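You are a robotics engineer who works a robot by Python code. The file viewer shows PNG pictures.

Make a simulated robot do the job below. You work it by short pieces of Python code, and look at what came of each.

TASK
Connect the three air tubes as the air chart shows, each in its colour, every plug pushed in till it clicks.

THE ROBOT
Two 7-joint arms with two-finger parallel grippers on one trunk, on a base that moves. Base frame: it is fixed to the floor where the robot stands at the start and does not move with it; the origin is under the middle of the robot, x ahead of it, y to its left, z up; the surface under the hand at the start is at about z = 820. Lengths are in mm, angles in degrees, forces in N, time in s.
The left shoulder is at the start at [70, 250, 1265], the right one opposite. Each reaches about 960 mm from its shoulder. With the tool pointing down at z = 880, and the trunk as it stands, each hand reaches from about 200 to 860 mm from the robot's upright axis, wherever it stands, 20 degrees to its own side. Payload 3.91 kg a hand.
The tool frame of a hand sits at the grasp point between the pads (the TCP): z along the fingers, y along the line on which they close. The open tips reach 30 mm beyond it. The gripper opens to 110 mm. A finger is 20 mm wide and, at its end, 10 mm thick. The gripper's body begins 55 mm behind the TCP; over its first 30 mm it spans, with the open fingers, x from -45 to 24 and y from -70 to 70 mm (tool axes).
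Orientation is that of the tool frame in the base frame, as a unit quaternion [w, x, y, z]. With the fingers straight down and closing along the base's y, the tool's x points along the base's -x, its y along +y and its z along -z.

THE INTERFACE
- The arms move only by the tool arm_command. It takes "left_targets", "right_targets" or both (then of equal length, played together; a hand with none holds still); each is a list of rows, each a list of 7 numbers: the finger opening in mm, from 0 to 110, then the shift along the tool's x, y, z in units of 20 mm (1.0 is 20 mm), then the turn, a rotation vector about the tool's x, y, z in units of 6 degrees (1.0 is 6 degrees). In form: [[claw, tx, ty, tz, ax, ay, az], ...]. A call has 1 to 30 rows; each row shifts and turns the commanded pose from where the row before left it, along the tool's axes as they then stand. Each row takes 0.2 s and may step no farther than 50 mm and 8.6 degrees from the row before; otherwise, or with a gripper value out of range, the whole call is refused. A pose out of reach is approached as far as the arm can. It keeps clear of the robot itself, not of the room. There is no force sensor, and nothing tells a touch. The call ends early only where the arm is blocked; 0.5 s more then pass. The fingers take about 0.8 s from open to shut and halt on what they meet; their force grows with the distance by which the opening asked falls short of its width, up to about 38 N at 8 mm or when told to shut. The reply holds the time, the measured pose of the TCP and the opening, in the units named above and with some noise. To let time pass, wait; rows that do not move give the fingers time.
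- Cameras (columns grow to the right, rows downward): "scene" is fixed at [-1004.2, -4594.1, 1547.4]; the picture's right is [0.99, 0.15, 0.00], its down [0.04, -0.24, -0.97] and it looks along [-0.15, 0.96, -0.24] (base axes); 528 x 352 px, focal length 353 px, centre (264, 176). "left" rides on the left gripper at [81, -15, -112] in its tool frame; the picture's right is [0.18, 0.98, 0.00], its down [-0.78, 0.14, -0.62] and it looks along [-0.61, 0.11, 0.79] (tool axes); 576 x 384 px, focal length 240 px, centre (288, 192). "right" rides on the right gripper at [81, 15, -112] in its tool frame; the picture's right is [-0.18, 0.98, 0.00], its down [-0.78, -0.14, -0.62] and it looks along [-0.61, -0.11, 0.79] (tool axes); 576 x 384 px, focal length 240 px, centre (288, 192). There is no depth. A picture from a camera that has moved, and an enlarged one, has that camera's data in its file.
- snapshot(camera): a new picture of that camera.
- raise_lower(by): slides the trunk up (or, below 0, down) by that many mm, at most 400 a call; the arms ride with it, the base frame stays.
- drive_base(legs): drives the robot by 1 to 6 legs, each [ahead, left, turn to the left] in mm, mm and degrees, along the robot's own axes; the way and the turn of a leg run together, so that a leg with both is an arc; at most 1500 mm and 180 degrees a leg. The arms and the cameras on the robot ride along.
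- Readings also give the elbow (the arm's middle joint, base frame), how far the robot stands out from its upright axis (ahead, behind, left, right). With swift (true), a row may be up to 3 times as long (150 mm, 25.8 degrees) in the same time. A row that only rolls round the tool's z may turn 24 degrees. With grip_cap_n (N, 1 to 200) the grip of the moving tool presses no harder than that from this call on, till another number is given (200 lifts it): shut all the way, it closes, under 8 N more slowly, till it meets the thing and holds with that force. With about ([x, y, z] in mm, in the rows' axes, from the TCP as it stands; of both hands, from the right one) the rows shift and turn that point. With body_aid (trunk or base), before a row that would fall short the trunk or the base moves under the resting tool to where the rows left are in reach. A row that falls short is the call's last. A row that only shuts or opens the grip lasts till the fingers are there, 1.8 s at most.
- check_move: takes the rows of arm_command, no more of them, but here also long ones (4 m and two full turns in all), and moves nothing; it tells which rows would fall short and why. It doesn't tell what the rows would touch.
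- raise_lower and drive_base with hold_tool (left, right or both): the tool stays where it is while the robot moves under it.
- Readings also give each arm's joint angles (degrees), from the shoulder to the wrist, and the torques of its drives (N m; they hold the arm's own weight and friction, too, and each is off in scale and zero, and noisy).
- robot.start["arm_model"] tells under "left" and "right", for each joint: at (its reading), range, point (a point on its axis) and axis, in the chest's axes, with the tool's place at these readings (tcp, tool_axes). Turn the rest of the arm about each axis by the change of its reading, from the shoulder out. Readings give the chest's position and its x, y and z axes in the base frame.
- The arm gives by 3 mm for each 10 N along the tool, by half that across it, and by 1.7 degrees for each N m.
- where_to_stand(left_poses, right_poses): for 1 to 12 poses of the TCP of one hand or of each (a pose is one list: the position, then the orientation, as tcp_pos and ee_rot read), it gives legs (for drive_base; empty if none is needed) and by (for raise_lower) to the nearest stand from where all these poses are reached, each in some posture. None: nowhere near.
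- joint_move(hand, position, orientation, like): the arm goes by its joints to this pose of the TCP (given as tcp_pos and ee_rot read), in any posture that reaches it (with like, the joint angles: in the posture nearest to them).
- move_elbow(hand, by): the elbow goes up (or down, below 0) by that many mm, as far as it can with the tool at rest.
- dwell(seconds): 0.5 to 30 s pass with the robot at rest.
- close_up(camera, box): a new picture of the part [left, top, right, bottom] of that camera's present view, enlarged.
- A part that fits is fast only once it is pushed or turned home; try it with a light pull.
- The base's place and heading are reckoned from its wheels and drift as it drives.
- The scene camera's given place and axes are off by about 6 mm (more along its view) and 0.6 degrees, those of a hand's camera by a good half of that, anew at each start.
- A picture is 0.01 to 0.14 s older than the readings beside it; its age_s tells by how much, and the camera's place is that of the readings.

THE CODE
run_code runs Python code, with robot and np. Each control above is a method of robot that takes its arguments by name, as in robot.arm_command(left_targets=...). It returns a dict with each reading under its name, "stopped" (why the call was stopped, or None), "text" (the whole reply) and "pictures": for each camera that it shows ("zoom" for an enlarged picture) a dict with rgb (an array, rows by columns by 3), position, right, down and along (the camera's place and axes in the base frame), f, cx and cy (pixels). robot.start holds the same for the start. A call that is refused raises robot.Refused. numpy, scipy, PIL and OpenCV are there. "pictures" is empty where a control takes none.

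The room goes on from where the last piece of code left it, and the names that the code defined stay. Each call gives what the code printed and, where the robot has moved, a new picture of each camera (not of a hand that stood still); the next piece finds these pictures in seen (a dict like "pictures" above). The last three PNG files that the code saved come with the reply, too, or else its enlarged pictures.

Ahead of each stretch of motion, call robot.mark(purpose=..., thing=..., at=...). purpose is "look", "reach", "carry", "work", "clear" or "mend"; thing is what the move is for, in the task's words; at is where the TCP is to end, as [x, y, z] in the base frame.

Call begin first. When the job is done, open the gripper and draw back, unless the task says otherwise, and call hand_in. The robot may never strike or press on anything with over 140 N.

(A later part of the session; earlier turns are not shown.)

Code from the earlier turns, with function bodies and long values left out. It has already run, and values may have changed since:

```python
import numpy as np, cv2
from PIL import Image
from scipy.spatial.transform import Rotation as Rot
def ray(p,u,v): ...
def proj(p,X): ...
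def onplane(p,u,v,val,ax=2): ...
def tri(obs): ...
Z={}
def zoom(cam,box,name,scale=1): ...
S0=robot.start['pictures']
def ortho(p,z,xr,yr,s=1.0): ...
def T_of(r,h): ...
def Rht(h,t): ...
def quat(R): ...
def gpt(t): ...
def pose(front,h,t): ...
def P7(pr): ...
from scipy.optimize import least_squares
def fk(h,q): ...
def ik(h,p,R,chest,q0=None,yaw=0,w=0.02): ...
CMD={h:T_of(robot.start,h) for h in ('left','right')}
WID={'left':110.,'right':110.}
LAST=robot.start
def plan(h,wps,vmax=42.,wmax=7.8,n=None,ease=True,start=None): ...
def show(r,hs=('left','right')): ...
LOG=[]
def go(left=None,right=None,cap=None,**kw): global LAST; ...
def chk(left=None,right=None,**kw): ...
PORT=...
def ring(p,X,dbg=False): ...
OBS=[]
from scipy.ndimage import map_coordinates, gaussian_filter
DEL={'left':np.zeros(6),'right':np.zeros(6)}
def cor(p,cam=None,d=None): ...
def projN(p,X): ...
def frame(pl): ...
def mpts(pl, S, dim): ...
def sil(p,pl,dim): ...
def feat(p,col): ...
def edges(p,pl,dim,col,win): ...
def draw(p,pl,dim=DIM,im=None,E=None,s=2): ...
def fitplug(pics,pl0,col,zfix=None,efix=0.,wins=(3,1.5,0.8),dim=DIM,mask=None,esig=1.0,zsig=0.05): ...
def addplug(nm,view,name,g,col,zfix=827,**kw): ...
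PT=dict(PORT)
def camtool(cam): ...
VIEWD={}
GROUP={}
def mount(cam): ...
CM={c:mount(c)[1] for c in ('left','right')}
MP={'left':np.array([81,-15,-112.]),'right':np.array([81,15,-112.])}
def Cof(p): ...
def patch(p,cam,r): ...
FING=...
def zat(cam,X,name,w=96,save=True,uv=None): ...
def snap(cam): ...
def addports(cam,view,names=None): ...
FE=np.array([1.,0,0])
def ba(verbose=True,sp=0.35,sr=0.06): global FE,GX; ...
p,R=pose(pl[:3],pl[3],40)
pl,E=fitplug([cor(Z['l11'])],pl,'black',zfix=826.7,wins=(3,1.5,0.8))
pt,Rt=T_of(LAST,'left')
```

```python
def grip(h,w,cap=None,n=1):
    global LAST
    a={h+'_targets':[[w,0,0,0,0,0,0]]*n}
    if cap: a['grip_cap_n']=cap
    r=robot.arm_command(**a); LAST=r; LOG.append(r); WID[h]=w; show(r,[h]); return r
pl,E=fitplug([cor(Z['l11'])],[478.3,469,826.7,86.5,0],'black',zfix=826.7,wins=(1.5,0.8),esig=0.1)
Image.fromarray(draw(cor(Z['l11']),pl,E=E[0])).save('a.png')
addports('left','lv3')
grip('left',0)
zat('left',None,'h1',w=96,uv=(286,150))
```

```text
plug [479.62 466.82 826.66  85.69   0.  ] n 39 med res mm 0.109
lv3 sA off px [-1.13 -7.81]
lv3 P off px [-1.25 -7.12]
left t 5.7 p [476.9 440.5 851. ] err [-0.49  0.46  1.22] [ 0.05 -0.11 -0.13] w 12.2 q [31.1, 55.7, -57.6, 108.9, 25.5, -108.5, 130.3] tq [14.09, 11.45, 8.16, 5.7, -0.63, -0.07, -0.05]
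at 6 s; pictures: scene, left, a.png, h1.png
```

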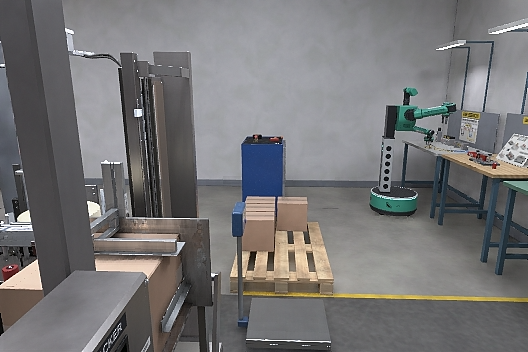

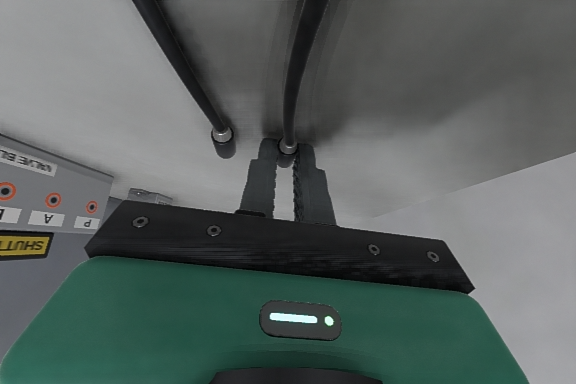

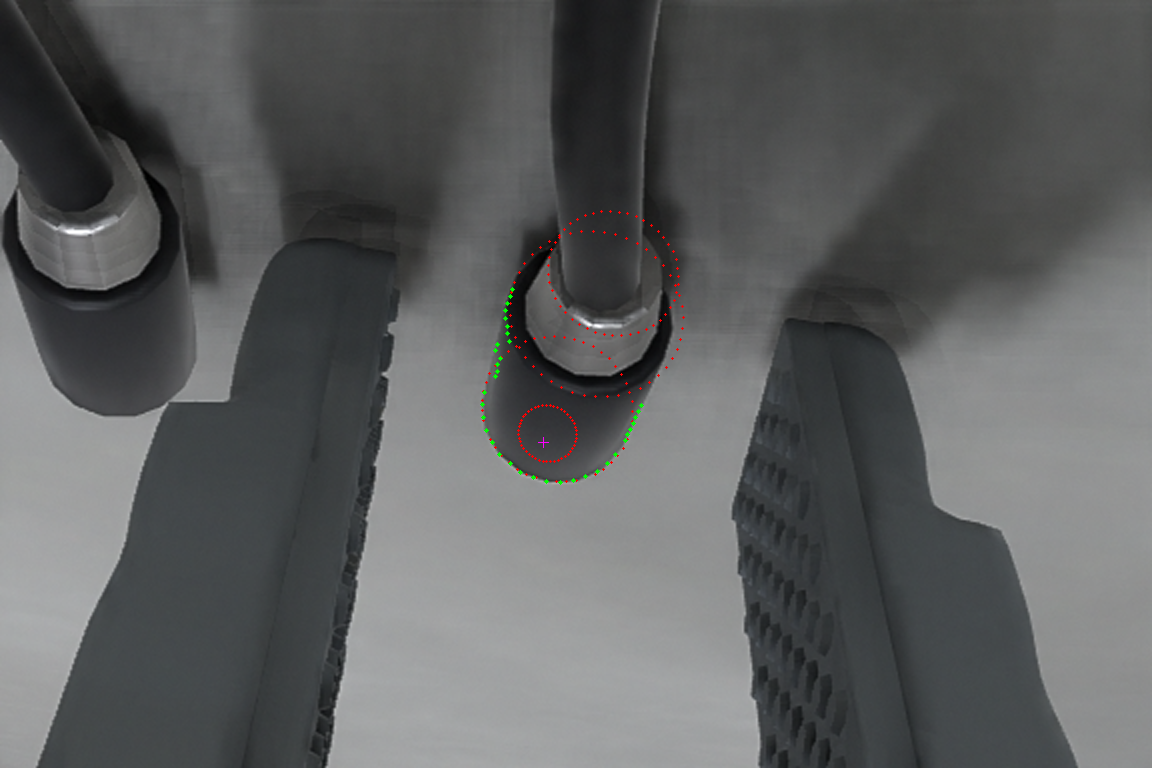

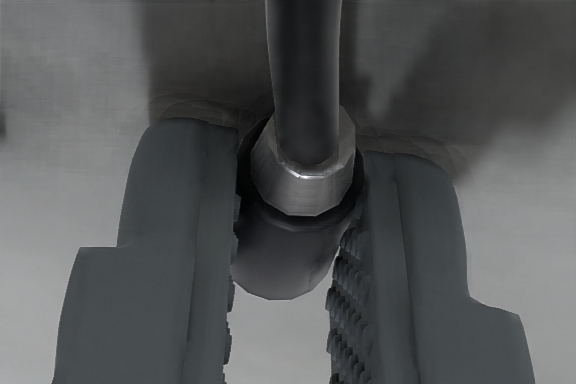

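```python
def dirv(h): return np.array([np.cos(np.radians(h)),np.sin(np.radians(h)),0])
def latv(h): return dirv(h+90)
HB=6.0
pO,RO=pose(PT['OUT'],HB,40)
robot.mark(purpose='carry',thing='black tube, first plug to regulator OUT',at=[float(x) for x in pO])
p0,R0=CMD['left']
w=[(p0+[1,12,40],R0,0),(*pose((505,620,900),72,40),0),(*pose((570,735,895),42,40),0),(*pose(PT['OUT']-65*dirv(HB)-32*latv(HB)+[0,0,14],16,40),0)]
chk(left=w,vmax=32)
r=go(left=w,vmax=32)
addports('left','lv4')
zat('left',None,'h2',w=96,uv=(286,150))
```

```text
left 15 every row is in reach
left t 9.3 p [610.4 762.8 910.1] err [-1.08  0.15  3.15] [ 0.06  0.1  -0.07] w 12.3 q [38.7, 75.2, -55.3, 66.0, 80.8, -31.3, 6.8] tq [13.07, 19.2, 9.84, 1.71, -0.3, 0.95, -0.02]
lv4 sA off px [17.62 11.7 ]
lv4 P off px [13.54 10.37]
at 9 s; pictures: scene, left, h2.png
```

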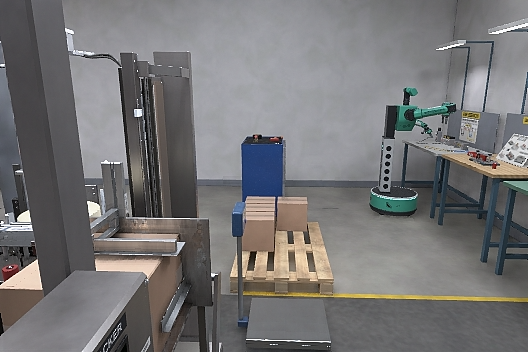

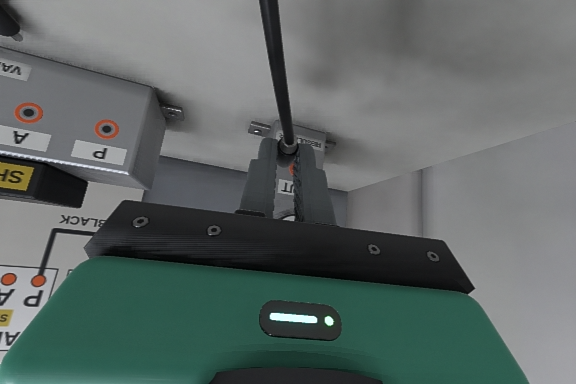

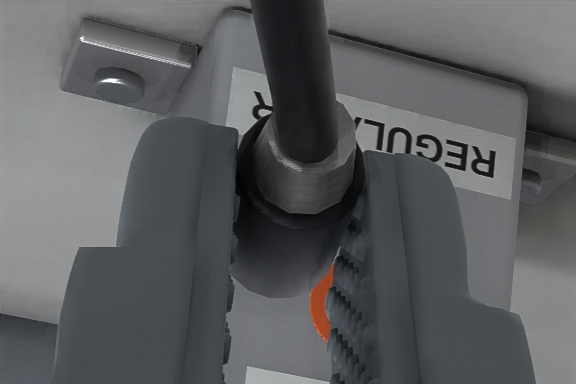

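```python
pl,E=addplug('l11','lv3','k2',[*PT['k2'],86,0],'black',zfix=827,wins=(2,1.,0.6),esig=0.1)
Image.fromarray(draw(cor(Z['l11']),pl,E=E[0])).save('a.png')
ba(sp=0.8)
for v in VIEWD: print(v,VIEWD[v])
def corv(p,view): return cor(p,d=DEL[p['cam']]+VIEWD[view])
def face(p,X0,half=(45,45),s=8,hb=None):
    hb=HB if hb is None else hb
    a=np.arange(-half[0],half[0],1/s)+0.5/s; b=np.arange(half[1],-half[1],-1/s)-0.5/s
    A,B=np.meshgrid(a,b); P=X0-A[...,None]*latv(hb)+B[...,None]*np.array([0,0,1.])
    u=projN(p,P.reshape(-1,3)).reshape(*A.shape,2)
    return cv2.remap(p['rgb'],(u[...,0]-.5).astype(np.float32),(u[...,1]-.5).astype(np.float32),cv2.INTER_CUBIC)
def circ(im,s,r,c=(0,0),col=(0,255,0)):
    for a in np.linspace(0,2*np.pi,int(8*r)+8):
        cv2.circle(im,(int(im.shape[1]/2+s*(c[0]+r*np.cos(a))),int(im.shape[0]/2-s*(c[1]+r*np.sin(a)))),1,col,-1)
zat('left',None,'h2b',w=144,uv=(292,158),save=False)
ims=[face(corv(Z['h2b'],'lv4'),PT['OUT'],(35,55),6),face(corv(Z['l5'],'lv0'),PT['OUT'],(35,55),6),face(corv(Z['lv4_P'],'lv4'),PT['P'],(35,55),6)]
for im in ims: circ(im,6,8.1)
Image.fromarray(np.hstack(ims)).save('b.png')
d=PT['P']-PT['B']; print('heading',np.degrees(np.arctan2(d[1],d[0]))-90)
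zat('left',None,'c',w=150,uv=(50,50))
```

```text
plug [519.44 464.61 826.95  84.32   0.  ] n 41 med res mm 0.104
cost 18.0 dof 50 left [ 1.36  1.86 -0.21 -0.41  0.2   0.  ] [0.32 0.38 0.67 0.09 0.1  0.09] 
right [ 0.57 -1.84  2.17 -0.08 -0.06  0.15] [0.42 0.58 0.71 0.18 0.12 0.09] {} FE [ 0.88 -0.29 -0.4 ]
A [734.86 490.23 869.42] [0.91 0.8  0.78]
B [739.78 444.4  869.42] [0.84 0.72 0.77]
DOWN [778.8   64.31 869.49] [1.09 1.01 0.78]
OUT [701.66 810.55 869.4 ] [0.99 1.29 0.79]
P [719.22 641.56 869.39] [0.78 0.78 0.71]
UP [758.31 263.53 869.42] [1.07 0.88 0.78]
k1 [479.11 470.35 826.07] [0.48 0.59 0.69]
k2 [519.44 467.13 826.92] [0.47 0.59 0.64]
sA [724.58 589.79 869.41] [0.72 0.81 0.7 ]
sB [729.39 544.01 869.41] [0.8  0.79 0.71]
max obs res 0.51 ('lv2', 'k2') max view [0.78 0.86 0.36 0.02 0.05 0.03]
lv0 [ 0.34  0.11  0.08 -0.01  0.05 -0.01]
lv1 [ 0.2  -0.18  0.36  0.01 -0.01  0.03]
rv0 [-0.25  0.18 -0.04 -0.01 -0.01  0.  ]
lv2 [-0.78 -0.04 -0.01 -0.01  0.   -0.03]
lv3 [ 0.54  0.86 -0.35 -0.02 -0.02 -0.01]
lv4 [ 0.02 -0.75 -0.19  0.02 -0.    0.01]
heading 5.9530391234651745
at 9 s; pictures: a.png, b.png, c.png
```

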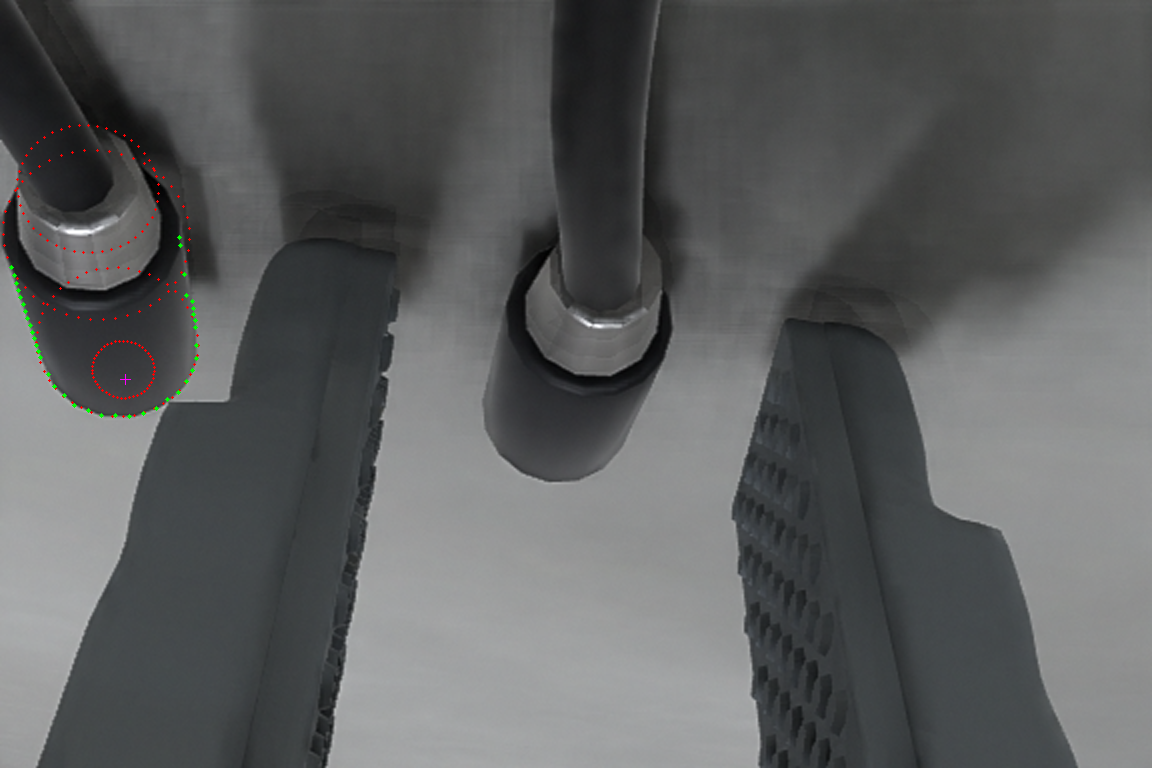

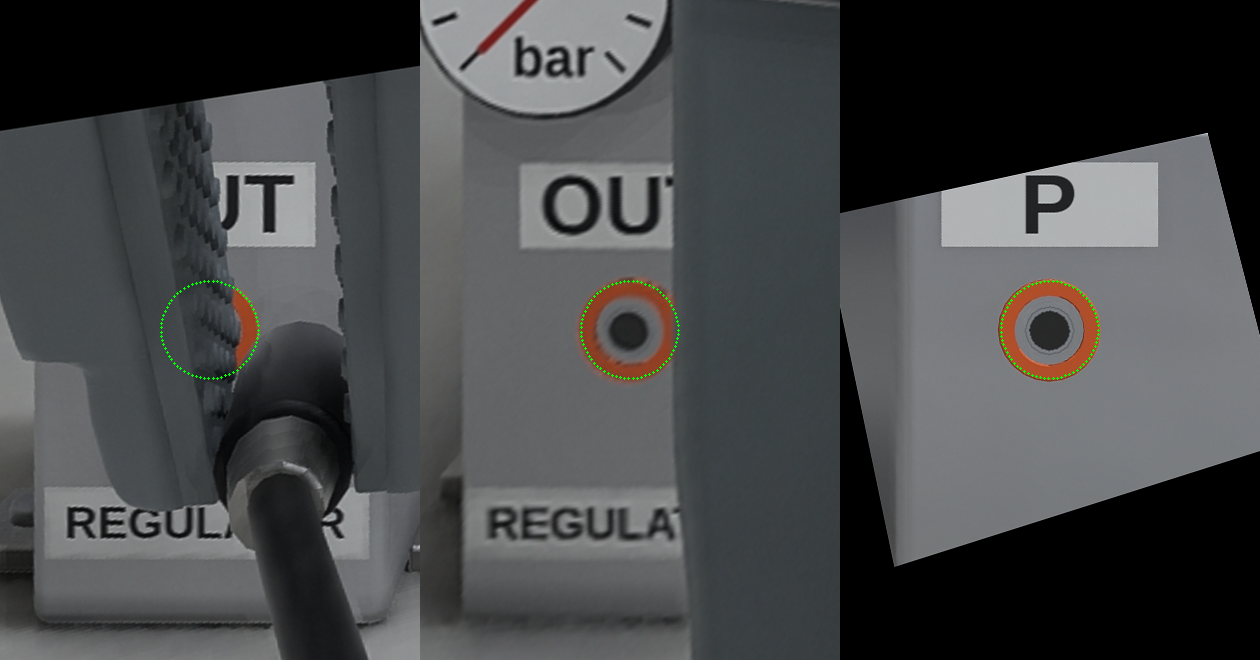

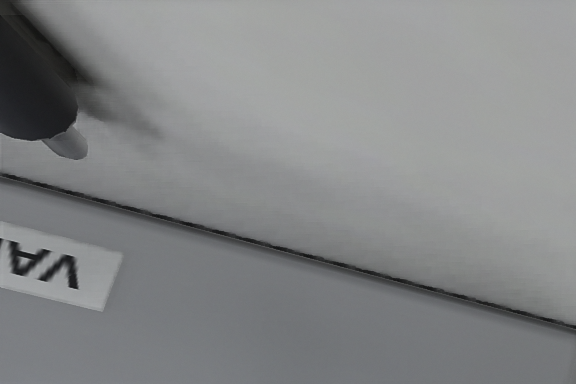

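```python
HB=5.95
def toolv(p,view=None):
    # tool pose of a picture, with the view's own correction
    if view is None: return p['tcp'],p['Rt']
    C=Cof(p); d=VIEWD[view]
    return p['tcp']+C@d[:3], C@Rot.from_rotvec(np.radians(d[3:])).as_matrix()@CM[p['cam']].T
def pl_from(tp,tR,H):
    a=tR@H[1]; return np.r_[tp+tR@H[0],np.degrees(np.arctan2(a[1],a[0])),np.degrees(np.arcsin(a[2]))]
tp,tR=toolv(Z['l11'],'lv3')
fr=tR.T@(np.r_[PT['k1'][:2],826.4]-tp); ax=tR.T@dirv(86.5); print(fr,ax)
fr[1]=0; ax[1]=0; ax/=np.linalg.norm(ax); H=(fr,ax)
ims=[]
for nm in ('h1','h2'):
    p=Z[nm]; pl=pl_from(p['tcp'],p['Rt'],H); print(pl); ims.append(draw(cor(p),pl)[150:700,380:800])
p=Z['l11']; ims.append(draw(corv(p,'lv3'),np.r_[PT['k1'][:2],826.4,86.5,0])[50:600,380:800])
Image.fromarray((255*(np.hstack(ims)/255)**0.7).astype(np.uint8)).save('a.png')
print('plug2',onplane(corv(Z['c'],'lv4'),35,105,826.5),onplane(corv(Z['c'],'lv4'),72,143,826.5))
```

```text
[-7.69 -0.43 37.93] [-0.77  0.    0.64]
[478.82 470.66 826.82  86.45  -0.06]
[639.38 771.18 885.85  16.01  -0.19]
plug2 [687.51 584.92 826.5 ] [695.93 585.89 826.5 ]
at 9 s; pictures: a.png
```

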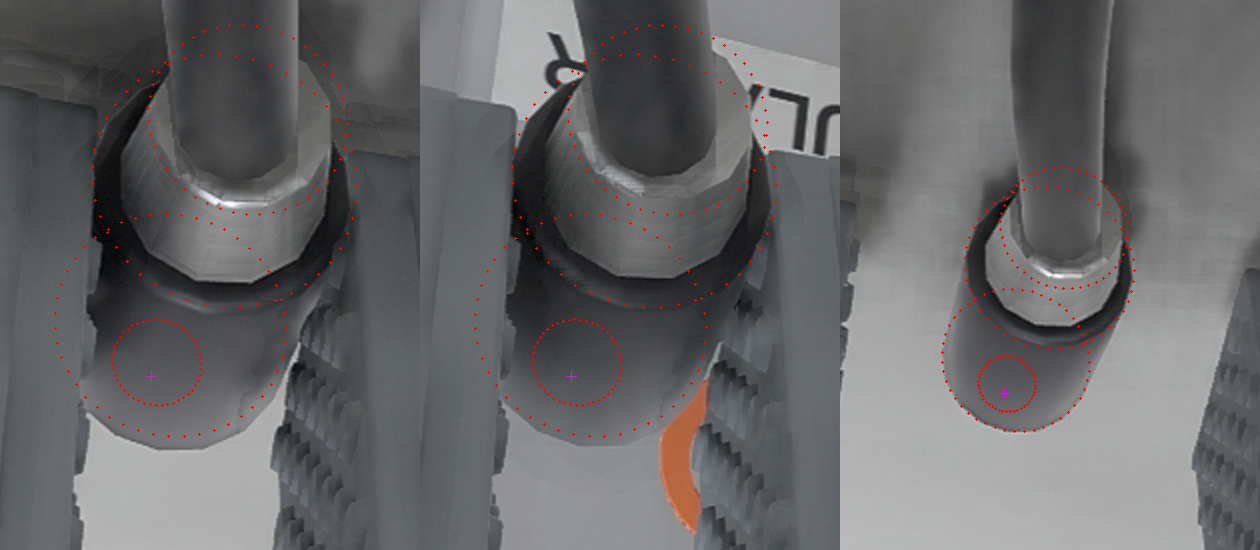

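```python
up_t=Rht(0,40).T@np.array([0,0,1.])
H=(fr+0.5*up_t+[0,0.2,0],(ax+np.radians(0.8)*up_t)/np.linalg.norm(ax+np.radians(0.8)*up_t))
def tool_for(H,front,hb=None):
    hb=HB if hb is None else hb
    a=H[1]; y=np.array([0,1.,0]); y=y-a*(a@y); y/=np.linalg.norm(y)
    R=np.stack([dirv(hb),latv(hb),[0,0,1.]],1)@np.stack([a,y,np.cross(a,y)],1).T
    return front-R@H[0],R
tp,tR=toolv(Z['h2'],'lv4'); off=tp-CMD['left'][0]; print('off',off)
PO=PT['OUT']+0.4*latv(HB)
pa,Ra=tool_for(H,PO-17*dirv(HB)); pb,Rb=tool_for(H,PO-35*dirv(HB)+[0,0,3]-4*latv(HB),HB+2)
r=go(left=[(pb-off,Rb,0),(pa-off,Ra,0)],vmax=18)
addports('left','lv5')
zat('left',None,'h3',w=144,uv=(292,158))
ba(['OUT','P'],sp=0.8); print(VIEWD.get('lv5'))
```

```text
off [-1.38 -0.05  2.46]
left t 11.4 p [656.3 805.1 894.7] err [-0.06 -0.83  3.69] [-0.05  0.05  0.36] w 12.4 q [47.6, 60.9, -47.5, 36.3, 97.7, -42.5, -36.0] tq [17.16, 16.09, 6.43, 2.93, 0.15, 0.75, -0.07]
lv5 P off px [-4.8  10.07]
cost 19.7 dof 52 left [ 1.41  1.82 -0.29 -0.43  0.19  0.01] [0.32 0.37 0.65 0.09 0.1  0.09] 
right [ 0.55 -1.85  2.11 -0.09 -0.06  0.16] [0.41 0.58 0.71 0.18 0.12 0.09] {} FE [ 0.89 -0.29 -0.4 ]
OUT [701.67 810.23 869.77] [0.91 1.17 0.73]
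P [719.22 641.36 869.74] [0.66 0.69 0.64]
max obs res 0.5 ('lv2', 'k2') max view [0.84 1.07 0.36 0.03 0.05 0.03]
[ 0.24 -0.78  0.04  0.01  0.    0.01]
at 11 s; pictures: scene, left, h3.png
```

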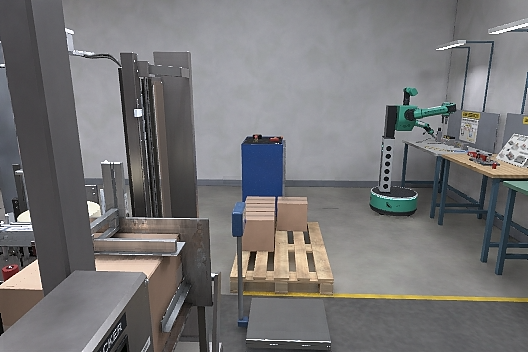

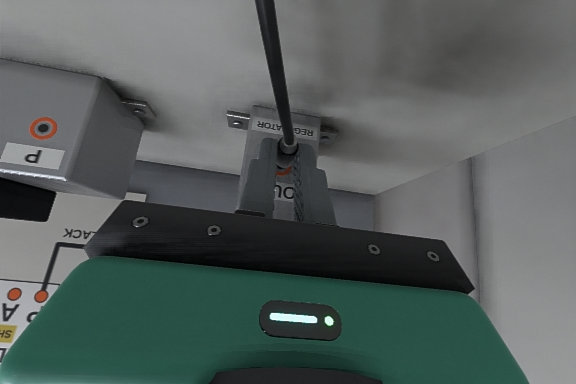

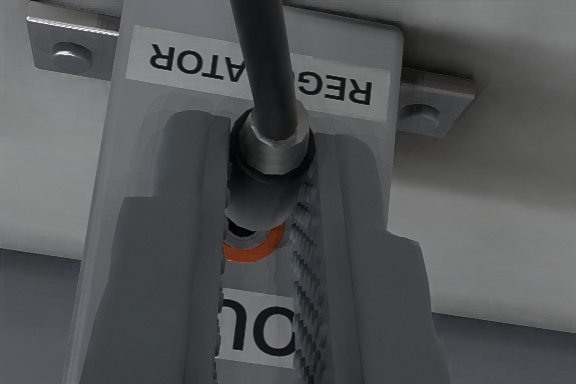

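```python
def arcfit(p,X0,hb=None,rad=8.25,s=12):
    im=face(p,X0,(16,16),s,hb).astype(float); o=gaussian_filter((im[...,0]-im[...,2])/(im[...,0]+im[...,2]+20),1.0)
    c=np.zeros(2); 
    for it,win in enumerate((2.0,1.2,0.7)):
        pts=[]
        for a in np.linspace(0,2*np.pi,120,endpoint=False):
            for r0,sg in ((rad,-1),(5.75,1)):
                k=np.arange(r0-win,r0+win,0.04); x=c[0]+k*np.cos(a); y=c[1]+k*np.sin(a)
                v=map_coordinates(o,[(16-y)*s-.5,(16+x)*s-.5],order=1); d=sg*np.gradient(v); i=d.argmax()
                if v.max()>0.3 and v.min()<0.12 and 1<i<len(k)-2: pts.append((x[i],y[i],r0))
        pts=np.array(pts)
        if len(pts)<8: return None
        so=least_squares(lambda c:np.hypot(pts[:,0]-c[0],pts[:,1]-c[1])-pts[:,2],c,loss='cauchy',f_scale=0.12); c=so.x
    print('arc n',len(pts),'med',np.median(abs(so.fun)).round(2),'c(right,up)',c)
    return c
def align(cam,name,H,X0,view=None,hb=None,save='a.png'):
    hb=HB if hb is None else hb
    p0=Z[name]; p=corv(p0,view) if view in VIEWD else cor(p0); tp,tR=toolv(p0,view if view in VIEWD else None)
    c=arcfit(p,X0,hb); im=face(p,X0,(24,24),14,hb)
    pl=pl_from(tp,tR,H); F=frame(pl); gap=(X0-pl[:3])@dirv(hb)
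    tip=pl[:3]+F[:,0]*10; t2=np.array([-(tip-X0)@latv(hb),tip[2]-X0[2]])
    if c is not None: circ(im,14,8.25,c); circ(im,14,3.25,c)
    circ(im,14,0.4,t2,(255,0,255))
    im2=draw(p,pl); Image.fromarray(np.hstack([np.pad(im,((0,96),(0,0),(0,0))),im2[:,300:850]])).save(save)
    print('gap',round(gap,2),'plug head/elev',pl[3:],'tip(right,up)',t2,'need',None if c is None else c-t2)
    return gap,(None if c is None else c-t2)
zat('left',None,'h3b',w=96,uv=(286,158),save=False)
gap,need=align('left','h3b',H,PT['OUT'],'lv5')
```

```text
arc n 81 med 0.06 c(right,up) [0.47 0.07]
gap 16.07 plug head/elev [ 6.17 -0.39] tip(right,up) [-0.1 -0.2] need [0.57 0.27]
at 11 s; pictures: a.png
```

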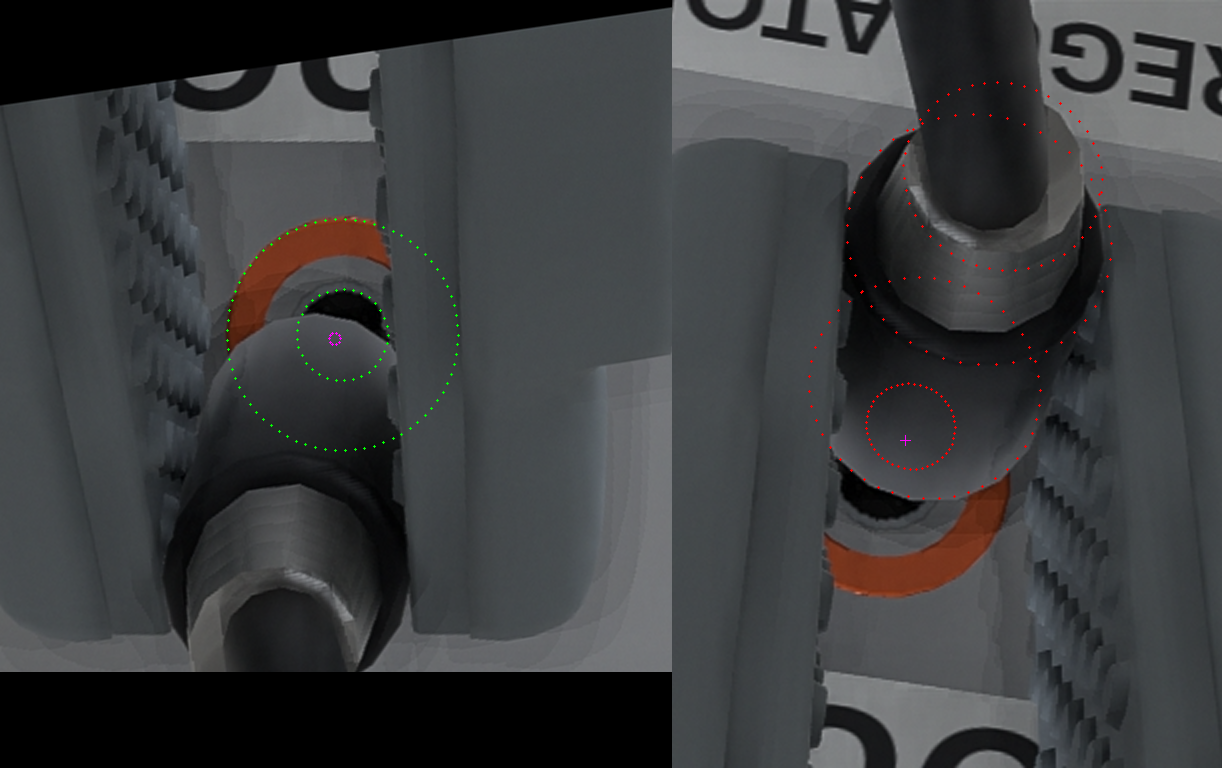

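```python
p0,R0=CMD['left']; corr=-need[0]*latv(HB)+[0,0,need[1]]
chk(left=[(p0+corr+26*dirv(HB),R0,0)],vmax=5)
robot.mark(purpose='work',thing='push black plug into regulator OUT',at=[float(x) for x in p0+corr+16*dirv(HB)])
r=go(left=[(p0+corr+4*dirv(HB),R0,0),(p0+corr+11*dirv(HB),R0,0)],vmax=4)
addports('left','lv6'); ba(False,sp=0.8); print(VIEWD.get('lv6'))
zat('left',None,'h4',w=96,uv=(286,158),save=False)
gap,need=align('left','h4',H,PT['OUT'],'lv6')
```

```text
left 6 every row is in reach
left t 12.2 p [665.8 806.4 893.8] err [-1.56 -0.11  2.52] [-0.25  0.4   0.17] w 12.4 q [50.6, 58.1, -47.2, 31.0, 97.1, -44.1, -39.0] tq [20.66, 15.85, 6.37, 3.33, 0.01, 1.75, -0.04]
lv6 P off px [4.94 6.39]
[-0.09 -0.41 -0.21  0.01 -0.    0.01]
arc n 84 med 0.1 c(right,up) [-0.08  0.03]
gap 6.83 plug head/elev [ 6.16 -0.57] tip(right,up) [ 0.02 -0.87] need [-0.1  0.9]
at 12 s; pictures: scene, left, a.png
```

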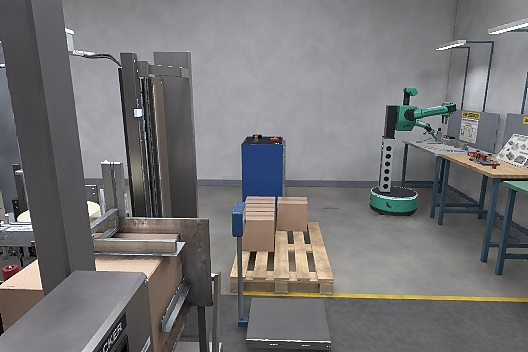

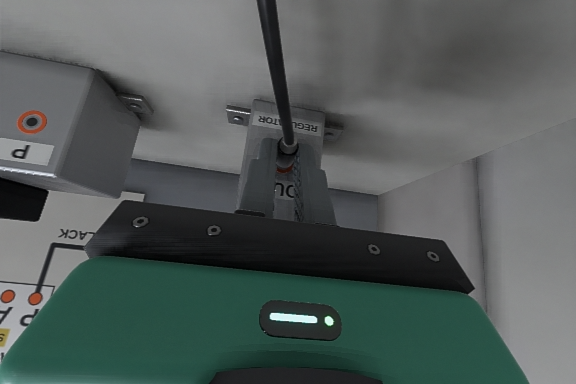

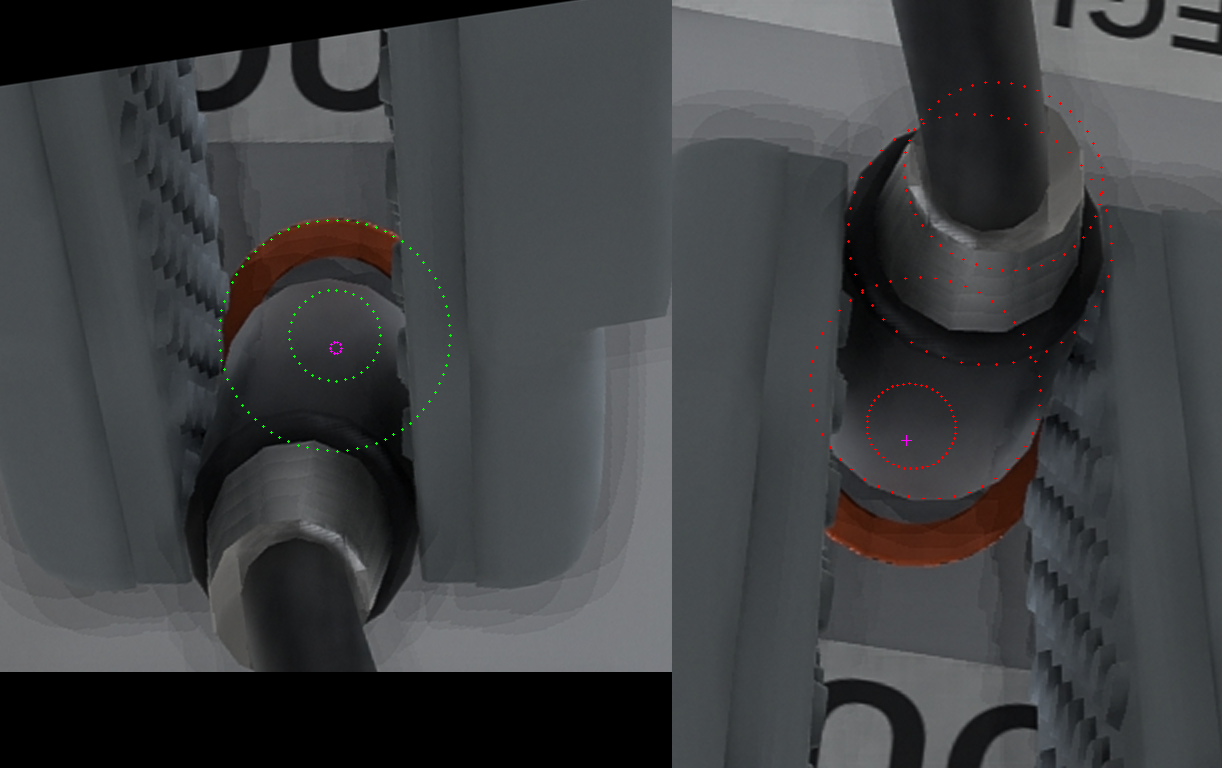

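```python
def jac(h,r):
    q=np.array(r[h+'_joint angles']); a,b,_=fk(h,q); J=[]
    for i in range(7):
        q2=q.copy(); q2[i]+=0.1; a2,b2,_=fk(h,q2); J.append(np.r_[(a2-a)/1000,Rot.from_matrix(b2@b.T).as_rotvec()]/np.radians(0.1))
    return np.array(J)
def force(h,r,r0,H):
    J=jac(h,r); _,R=T_of(r,h); lever=R@H[0]/1000
    Jp=J[:,:3]+np.cross(J[:,3:],lever); dt=np.array(r[h+'_joint torques'])-r0[h+'_joint torques']; w=1/np.array([1,1,.6,.6,.15,.15,.1])
    F=np.linalg.lstsq(Jp*w[:,None],dt*w,rcond=None)[0]
    print('force by hand (along,left,up)',np.array([F@dirv(HB),F@latv(HB),F[2]])); return F
REF=LOG[-2]; force('left',LAST,REF,H)
p0,R0=CMD['left']
r=go(left=[(p0+[0,0,0.9]+2*dirv(HB),R0,0),(p0+[0,0,0.9]+9*dirv(HB),R0,0)],vmax=3)
force('left',LAST,REF,H)
addports('left','lv7'); ba(False,sp=0.8); print(VIEWD.get('lv7'))
zat('left',None,'h5',w=96,uv=(286,158),save=False)
gap,need=align('left','h5',H,PT['OUT'],'lv7')
```

```text
force by hand (along,left,up) [ 5.36  2.76 -0.68]
left t 13.4 p [673.  807.6 892.6] err [-3.31  0.16  0.42] [-0.05  0.77 -0.11] w 12.4 q [53.0, 55.9, -47.1, 26.8, 96.5, -45.1, -41.7] tq [23.67, 14.03, 6.71, 5.95, 0.62, 2.75, 0.0]
force by hand (along,left,up) [12.35  2.83 -0.13]
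lv7 P off px [11.86 -1.65]
[-0.42  0.26 -0.39 -0.   -0.01 -0.01]
arc n 57 med 0.12 c(right,up) [ 0.3 -0.2]
gap -0.24 plug head/elev [ 5.76 -0.82] tip(right,up) [ 0.23 -1.4 ] need [0.07 1.19]
at 13 s; pictures: scene, left, a.png
```

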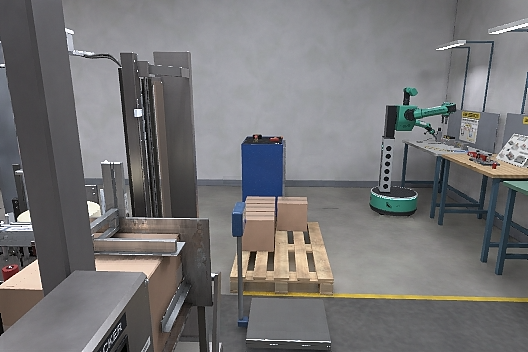

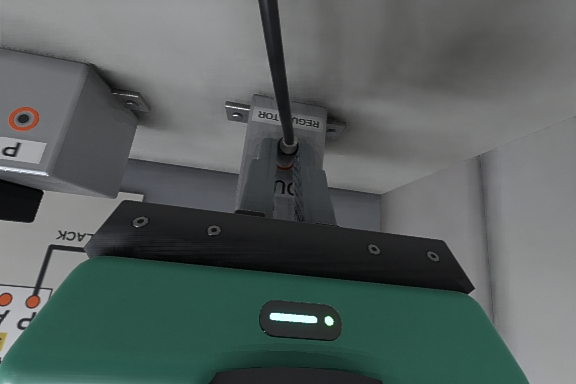

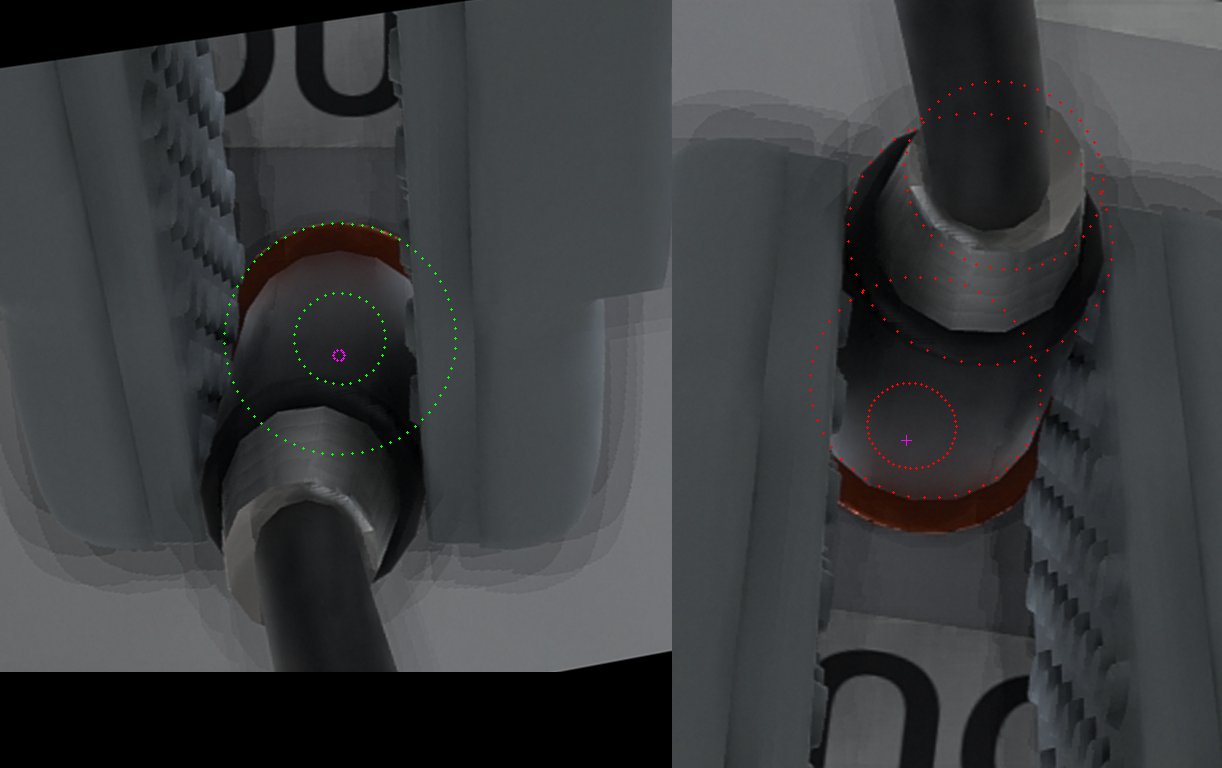

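```python
p0,R0=CMD['left']
r=go(left=[(p0+[0,0,0.5]+3.5*dirv(HB),R0,0)],vmax=2)
force('left',LAST,REF,H)
addports('left','lv8'); ba(False,sp=0.8); print(VIEWD.get('lv8'))
zat('left',None,'h6',w=96,uv=(286,158),save=False)
gap,need=align('left','h6',H,PT['OUT'],'lv8')
```

```text
left t 14.2 p [673.7 806.9 894.1] err [-6.09 -0.9   1.42] [-0.17  1.13 -0.51] w 12.4 q [54.4, 54.8, -47.1, 24.3, 96.2, -46.1, -43.2] tq [28.8, 13.1, 8.15, 6.73, 1.07, 4.27, 0.04]
force by hand (along,left,up) [19.68  5.58  1.72]
lv8 P off px [-10.06   2.66]
[ 0.4  -0.32  0.34  0.    0.01  0.01]
arc n 34 med 0.03 c(right,up) [0.3  0.12]
gap -1.21 plug head/elev [ 5.49 -1.28] tip(right,up) [ 0.22 -1.15] need [0.08 1.26]
at 14 s; pictures: scene, a.png
```

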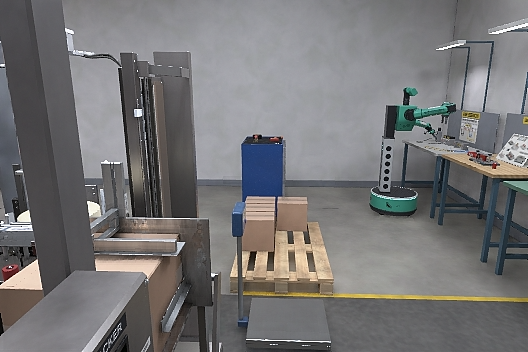

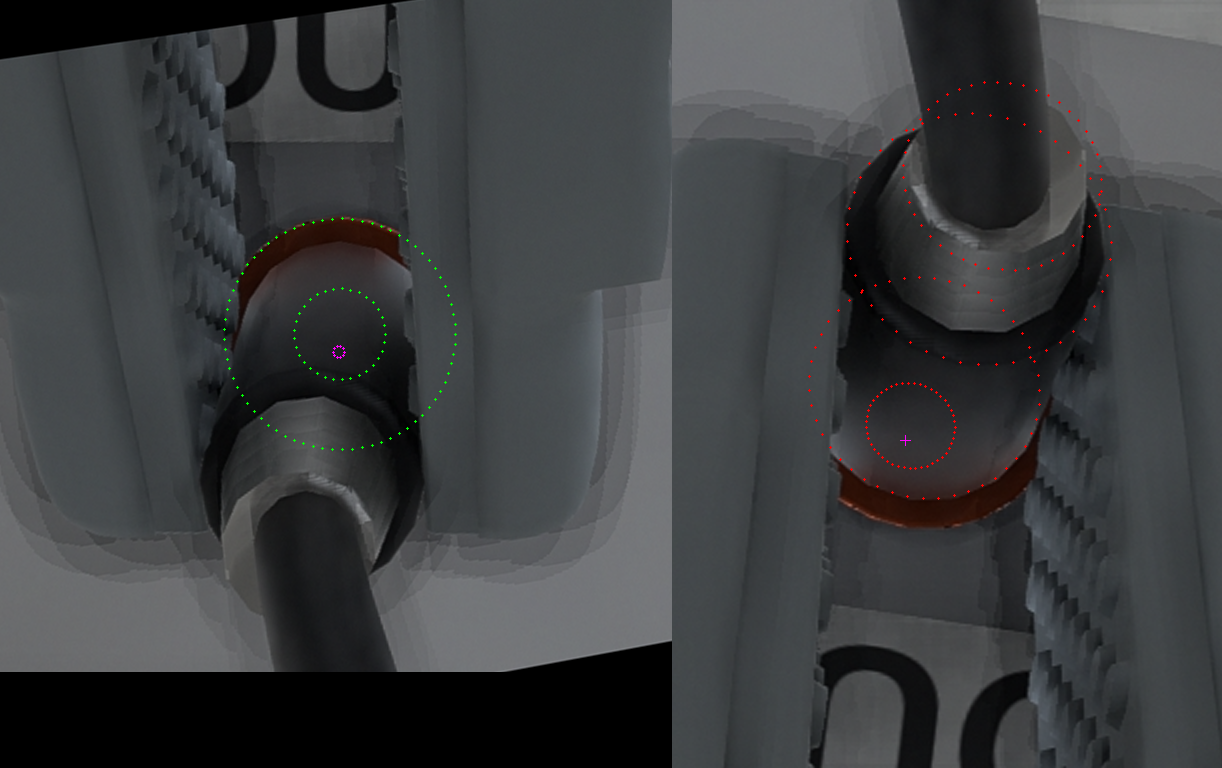

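```python
p0,R0=CMD['left']
robot.mark(purpose='work',thing='light pull on black plug in OUT',at=[float(x) for x in p0-6*dirv(HB)])
r=go(left=[(p0-[0,0,1.0]-9*dirv(HB),R0,0)],vmax=3)
force('left',LAST,REF,H)
addports('left','lv9'); ba(False,sp=0.8); print(VIEWD.get('lv9'))
zat('left',None,'h7',w=96,uv=(286,158),save=False)
gap,need=align('left','h7',H,PT['OUT'],'lv9')
```

```text
left t 15.2 p [672.1 806.  893.8] err [ 1.26 -0.87  2.12] [ 0.32 -0.04  0.  ] w 12.4 q [51.4, 57.1, -46.8, 29.6, 96.4, -43.7, -40.0] tq [18.26, 14.51, 5.44, 4.49, 0.34, 0.34, -0.02]
force by hand (along,left,up) [-0.3  -2.59  0.07]
lv9 P off px [-19.79  -0.81]
[ 0.74 -0.17  0.76 -0.    0.02  0.01]
arc n 51 med 0.15 c(right,up) [0.38 0.82]
gap -0.58 plug head/elev [ 6.03 -0.12] tip(right,up) [-0.2 -0.7] need [0.58 1.53]
at 15 s; pictures: scene, a.png
```

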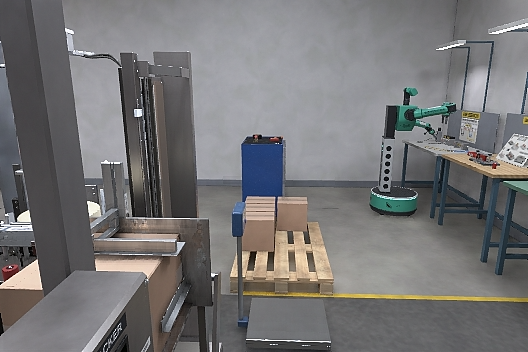

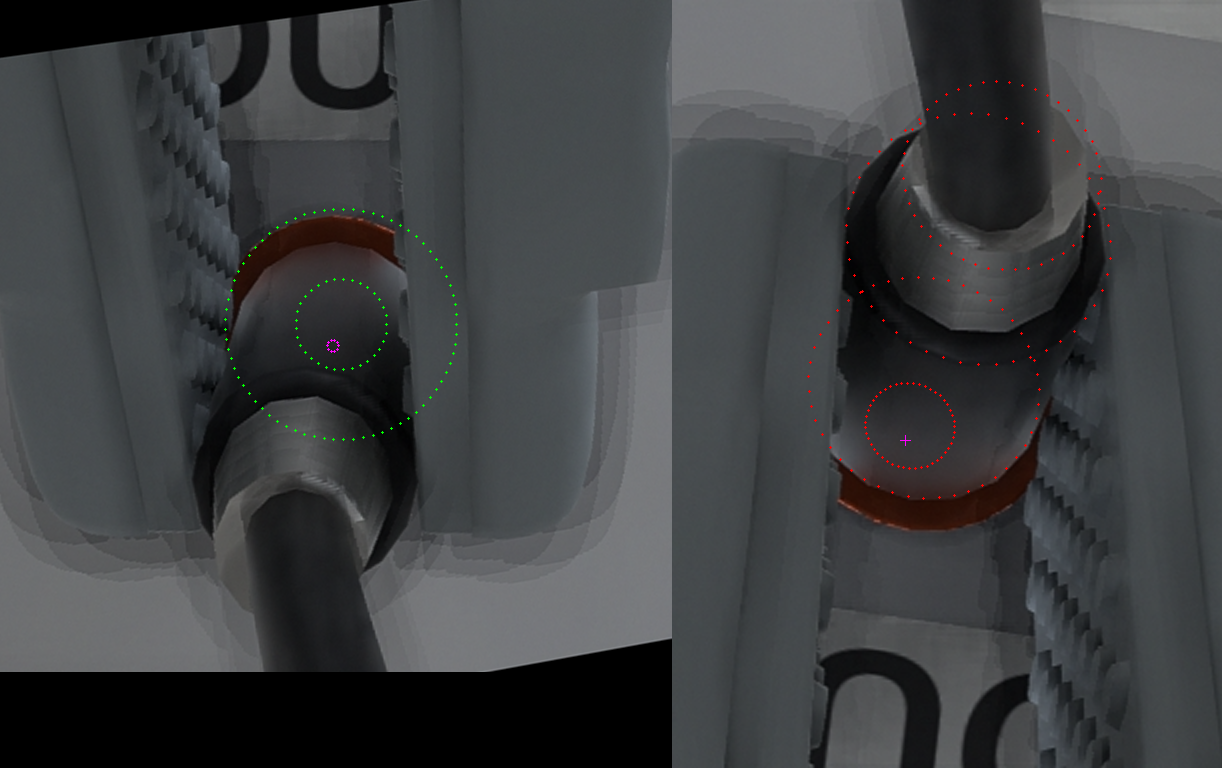

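```python
p0,R0=CMD['left']
r=go(left=[(p0-4*dirv(HB),R0,0)],vmax=3)
force('left',LAST,REF,H)
addports('left','lv10'); ba(False,sp=0.8); print(VIEWD.get('lv10'))
zat('left',None,'h8',w=96,uv=(286,158),save=False)
gap,need=align('left','h8',H,PT['OUT'],'lv10')
```

```text
left t 16.1 p [670.3 806.  892.9] err [ 3.44 -0.45  1.22] [ 0.48 -0.43  0.3 ] w 12.4 q [50.0, 58.1, -46.6, 31.9, 96.5, -42.7, -38.6] tq [15.52, 16.22, 4.42, 3.17, -0.12, -0.86, -0.11]
force by hand (along,left,up) [-8.21 -3.91  0.24]
lv10 P off px [-9.92 -2.93]
[ 0.35  0.12  0.42 -0.    0.01 -0.  ]
arc n 71 med 0.06 c(right,up) [-0.21  0.15]
gap 1.12 plug head/elev [6.25 0.45] tip(right,up) [-0.24 -0.82] need [0.03 0.97]
at 16 s; pictures: scene, a.png
```

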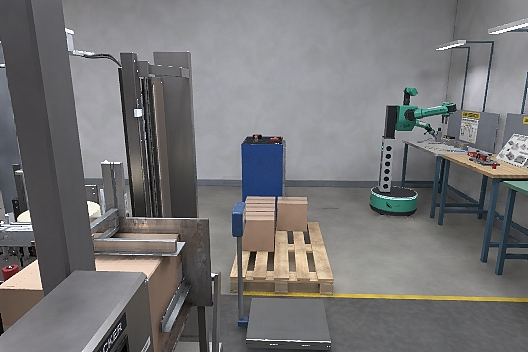

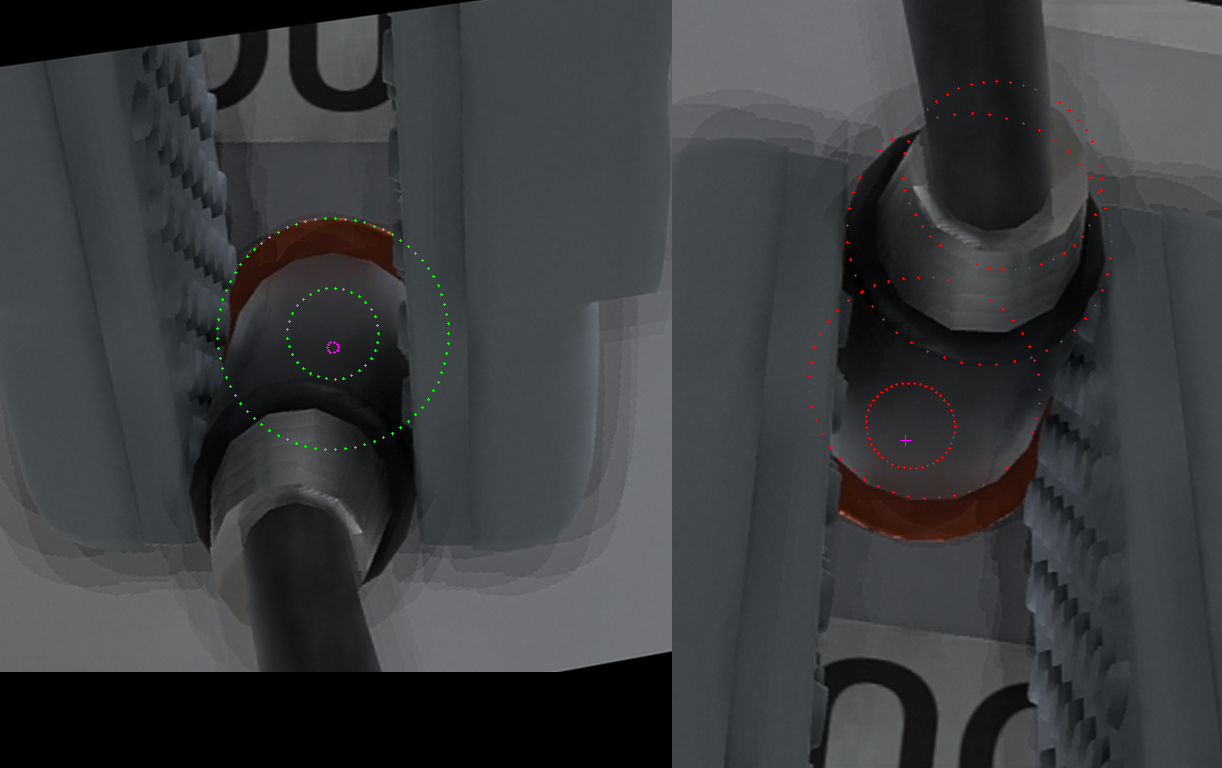

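```python
def tweak(h,H,p0,R0,adv,up=0,left=0,pitch=0,yaw=0):
    # shift the plug's front along the port's axis and turn the tool about that point (pitch>0: nose up)
    dR=Rot.from_rotvec(np.radians(-pitch*latv(HB)+np.array([0,0,yaw]))).as_matrix(); R=dR@R0
    return p0+R0@H[0]+adv*dirv(HB)+left*latv(HB)+[0,0,up]-R@H[0],R
p0,R0=CMD['left']; PZ=(p0+4*dirv(HB),R0)
pa,Ra=tweak('left',H,*PZ,12,up=1.0,pitch=1.2,yaw=0.8)
chk(left=[(*tweak('left',H,*PZ,17,up=1.0,pitch=1.2,yaw=0.8),0)],vmax=4)
robot.mark(purpose='work',thing='push black plug into regulator OUT',at=[float(x) for x in PZ[0]+2*dirv(HB)])
r=go(left=[(pa,Ra,0)],vmax=4)
force('left',LAST,REF,H)
addports('left','lv11'); ba(False,sp=0.8); print(VIEWD.get('lv11'))
zat('left',None,'h9',w=96,uv=(286,158),save=False)
gap,need=align('left','h9',H,PT['OUT'],'lv11')
```

```text
left 6 every row is in reach
left t 17.2 p [673.4 806.9 893. ] err [-8.93 -0.74  0.95] [-0.4   1.34 -0.52] w 12.4 q [53.4, 55.1, -46.1, 25.2, 96.2, -45.2, -42.5] tq [28.8, 12.66, 8.16, 7.4, 1.16, 4.43, 0.05]
force by hand (along,left,up) [21.67  5.62  1.07]
lv11 P off px [-0.9  -2.68]
[ 0.    0.2   0.06 -0.    0.   -0.  ]
arc n 45 med 0.24 c(right,up) [0.81 0.74]
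gap -1.45 plug head/elev [ 6.02 -0.39] tip(right,up) [-0.01 -1.09] need [0.81 1.83]
at 17 s; pictures: scene, a.png
```

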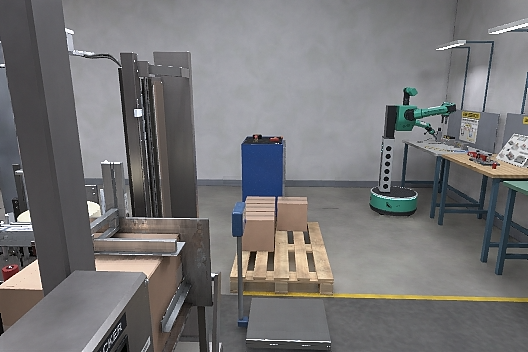

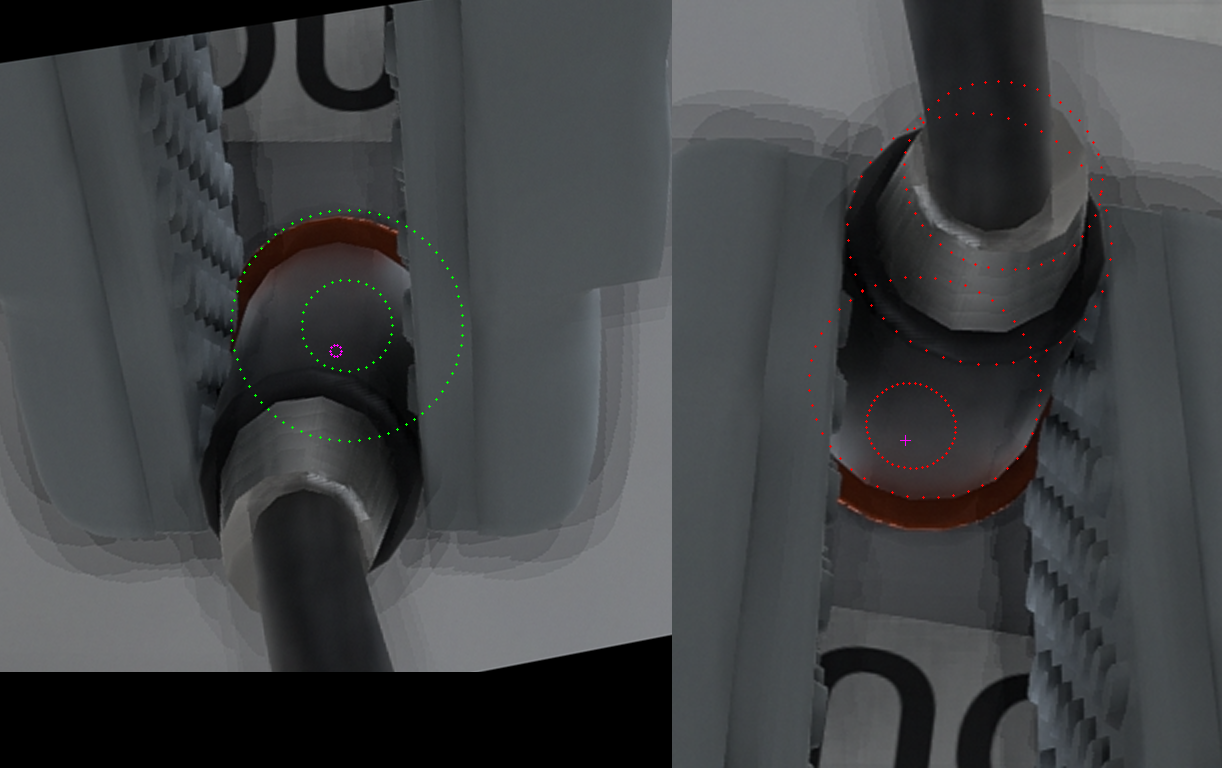

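```python
s=S0['scene']; u,v=proj(s,PT['OUT']+[0,0,22]); print(u,v)
zoom('scene',[u-24,v-18,u+12,v+6+4],'s3',2)
zat('left',None,'b',w=240,uv=(286,170))
```

```text
437.0883273105511 134.86722199544482
s3 (352, 528, 3) 4433.6 -1835.4 754.3
at 17 s; pictures: s3.png, b.png
```

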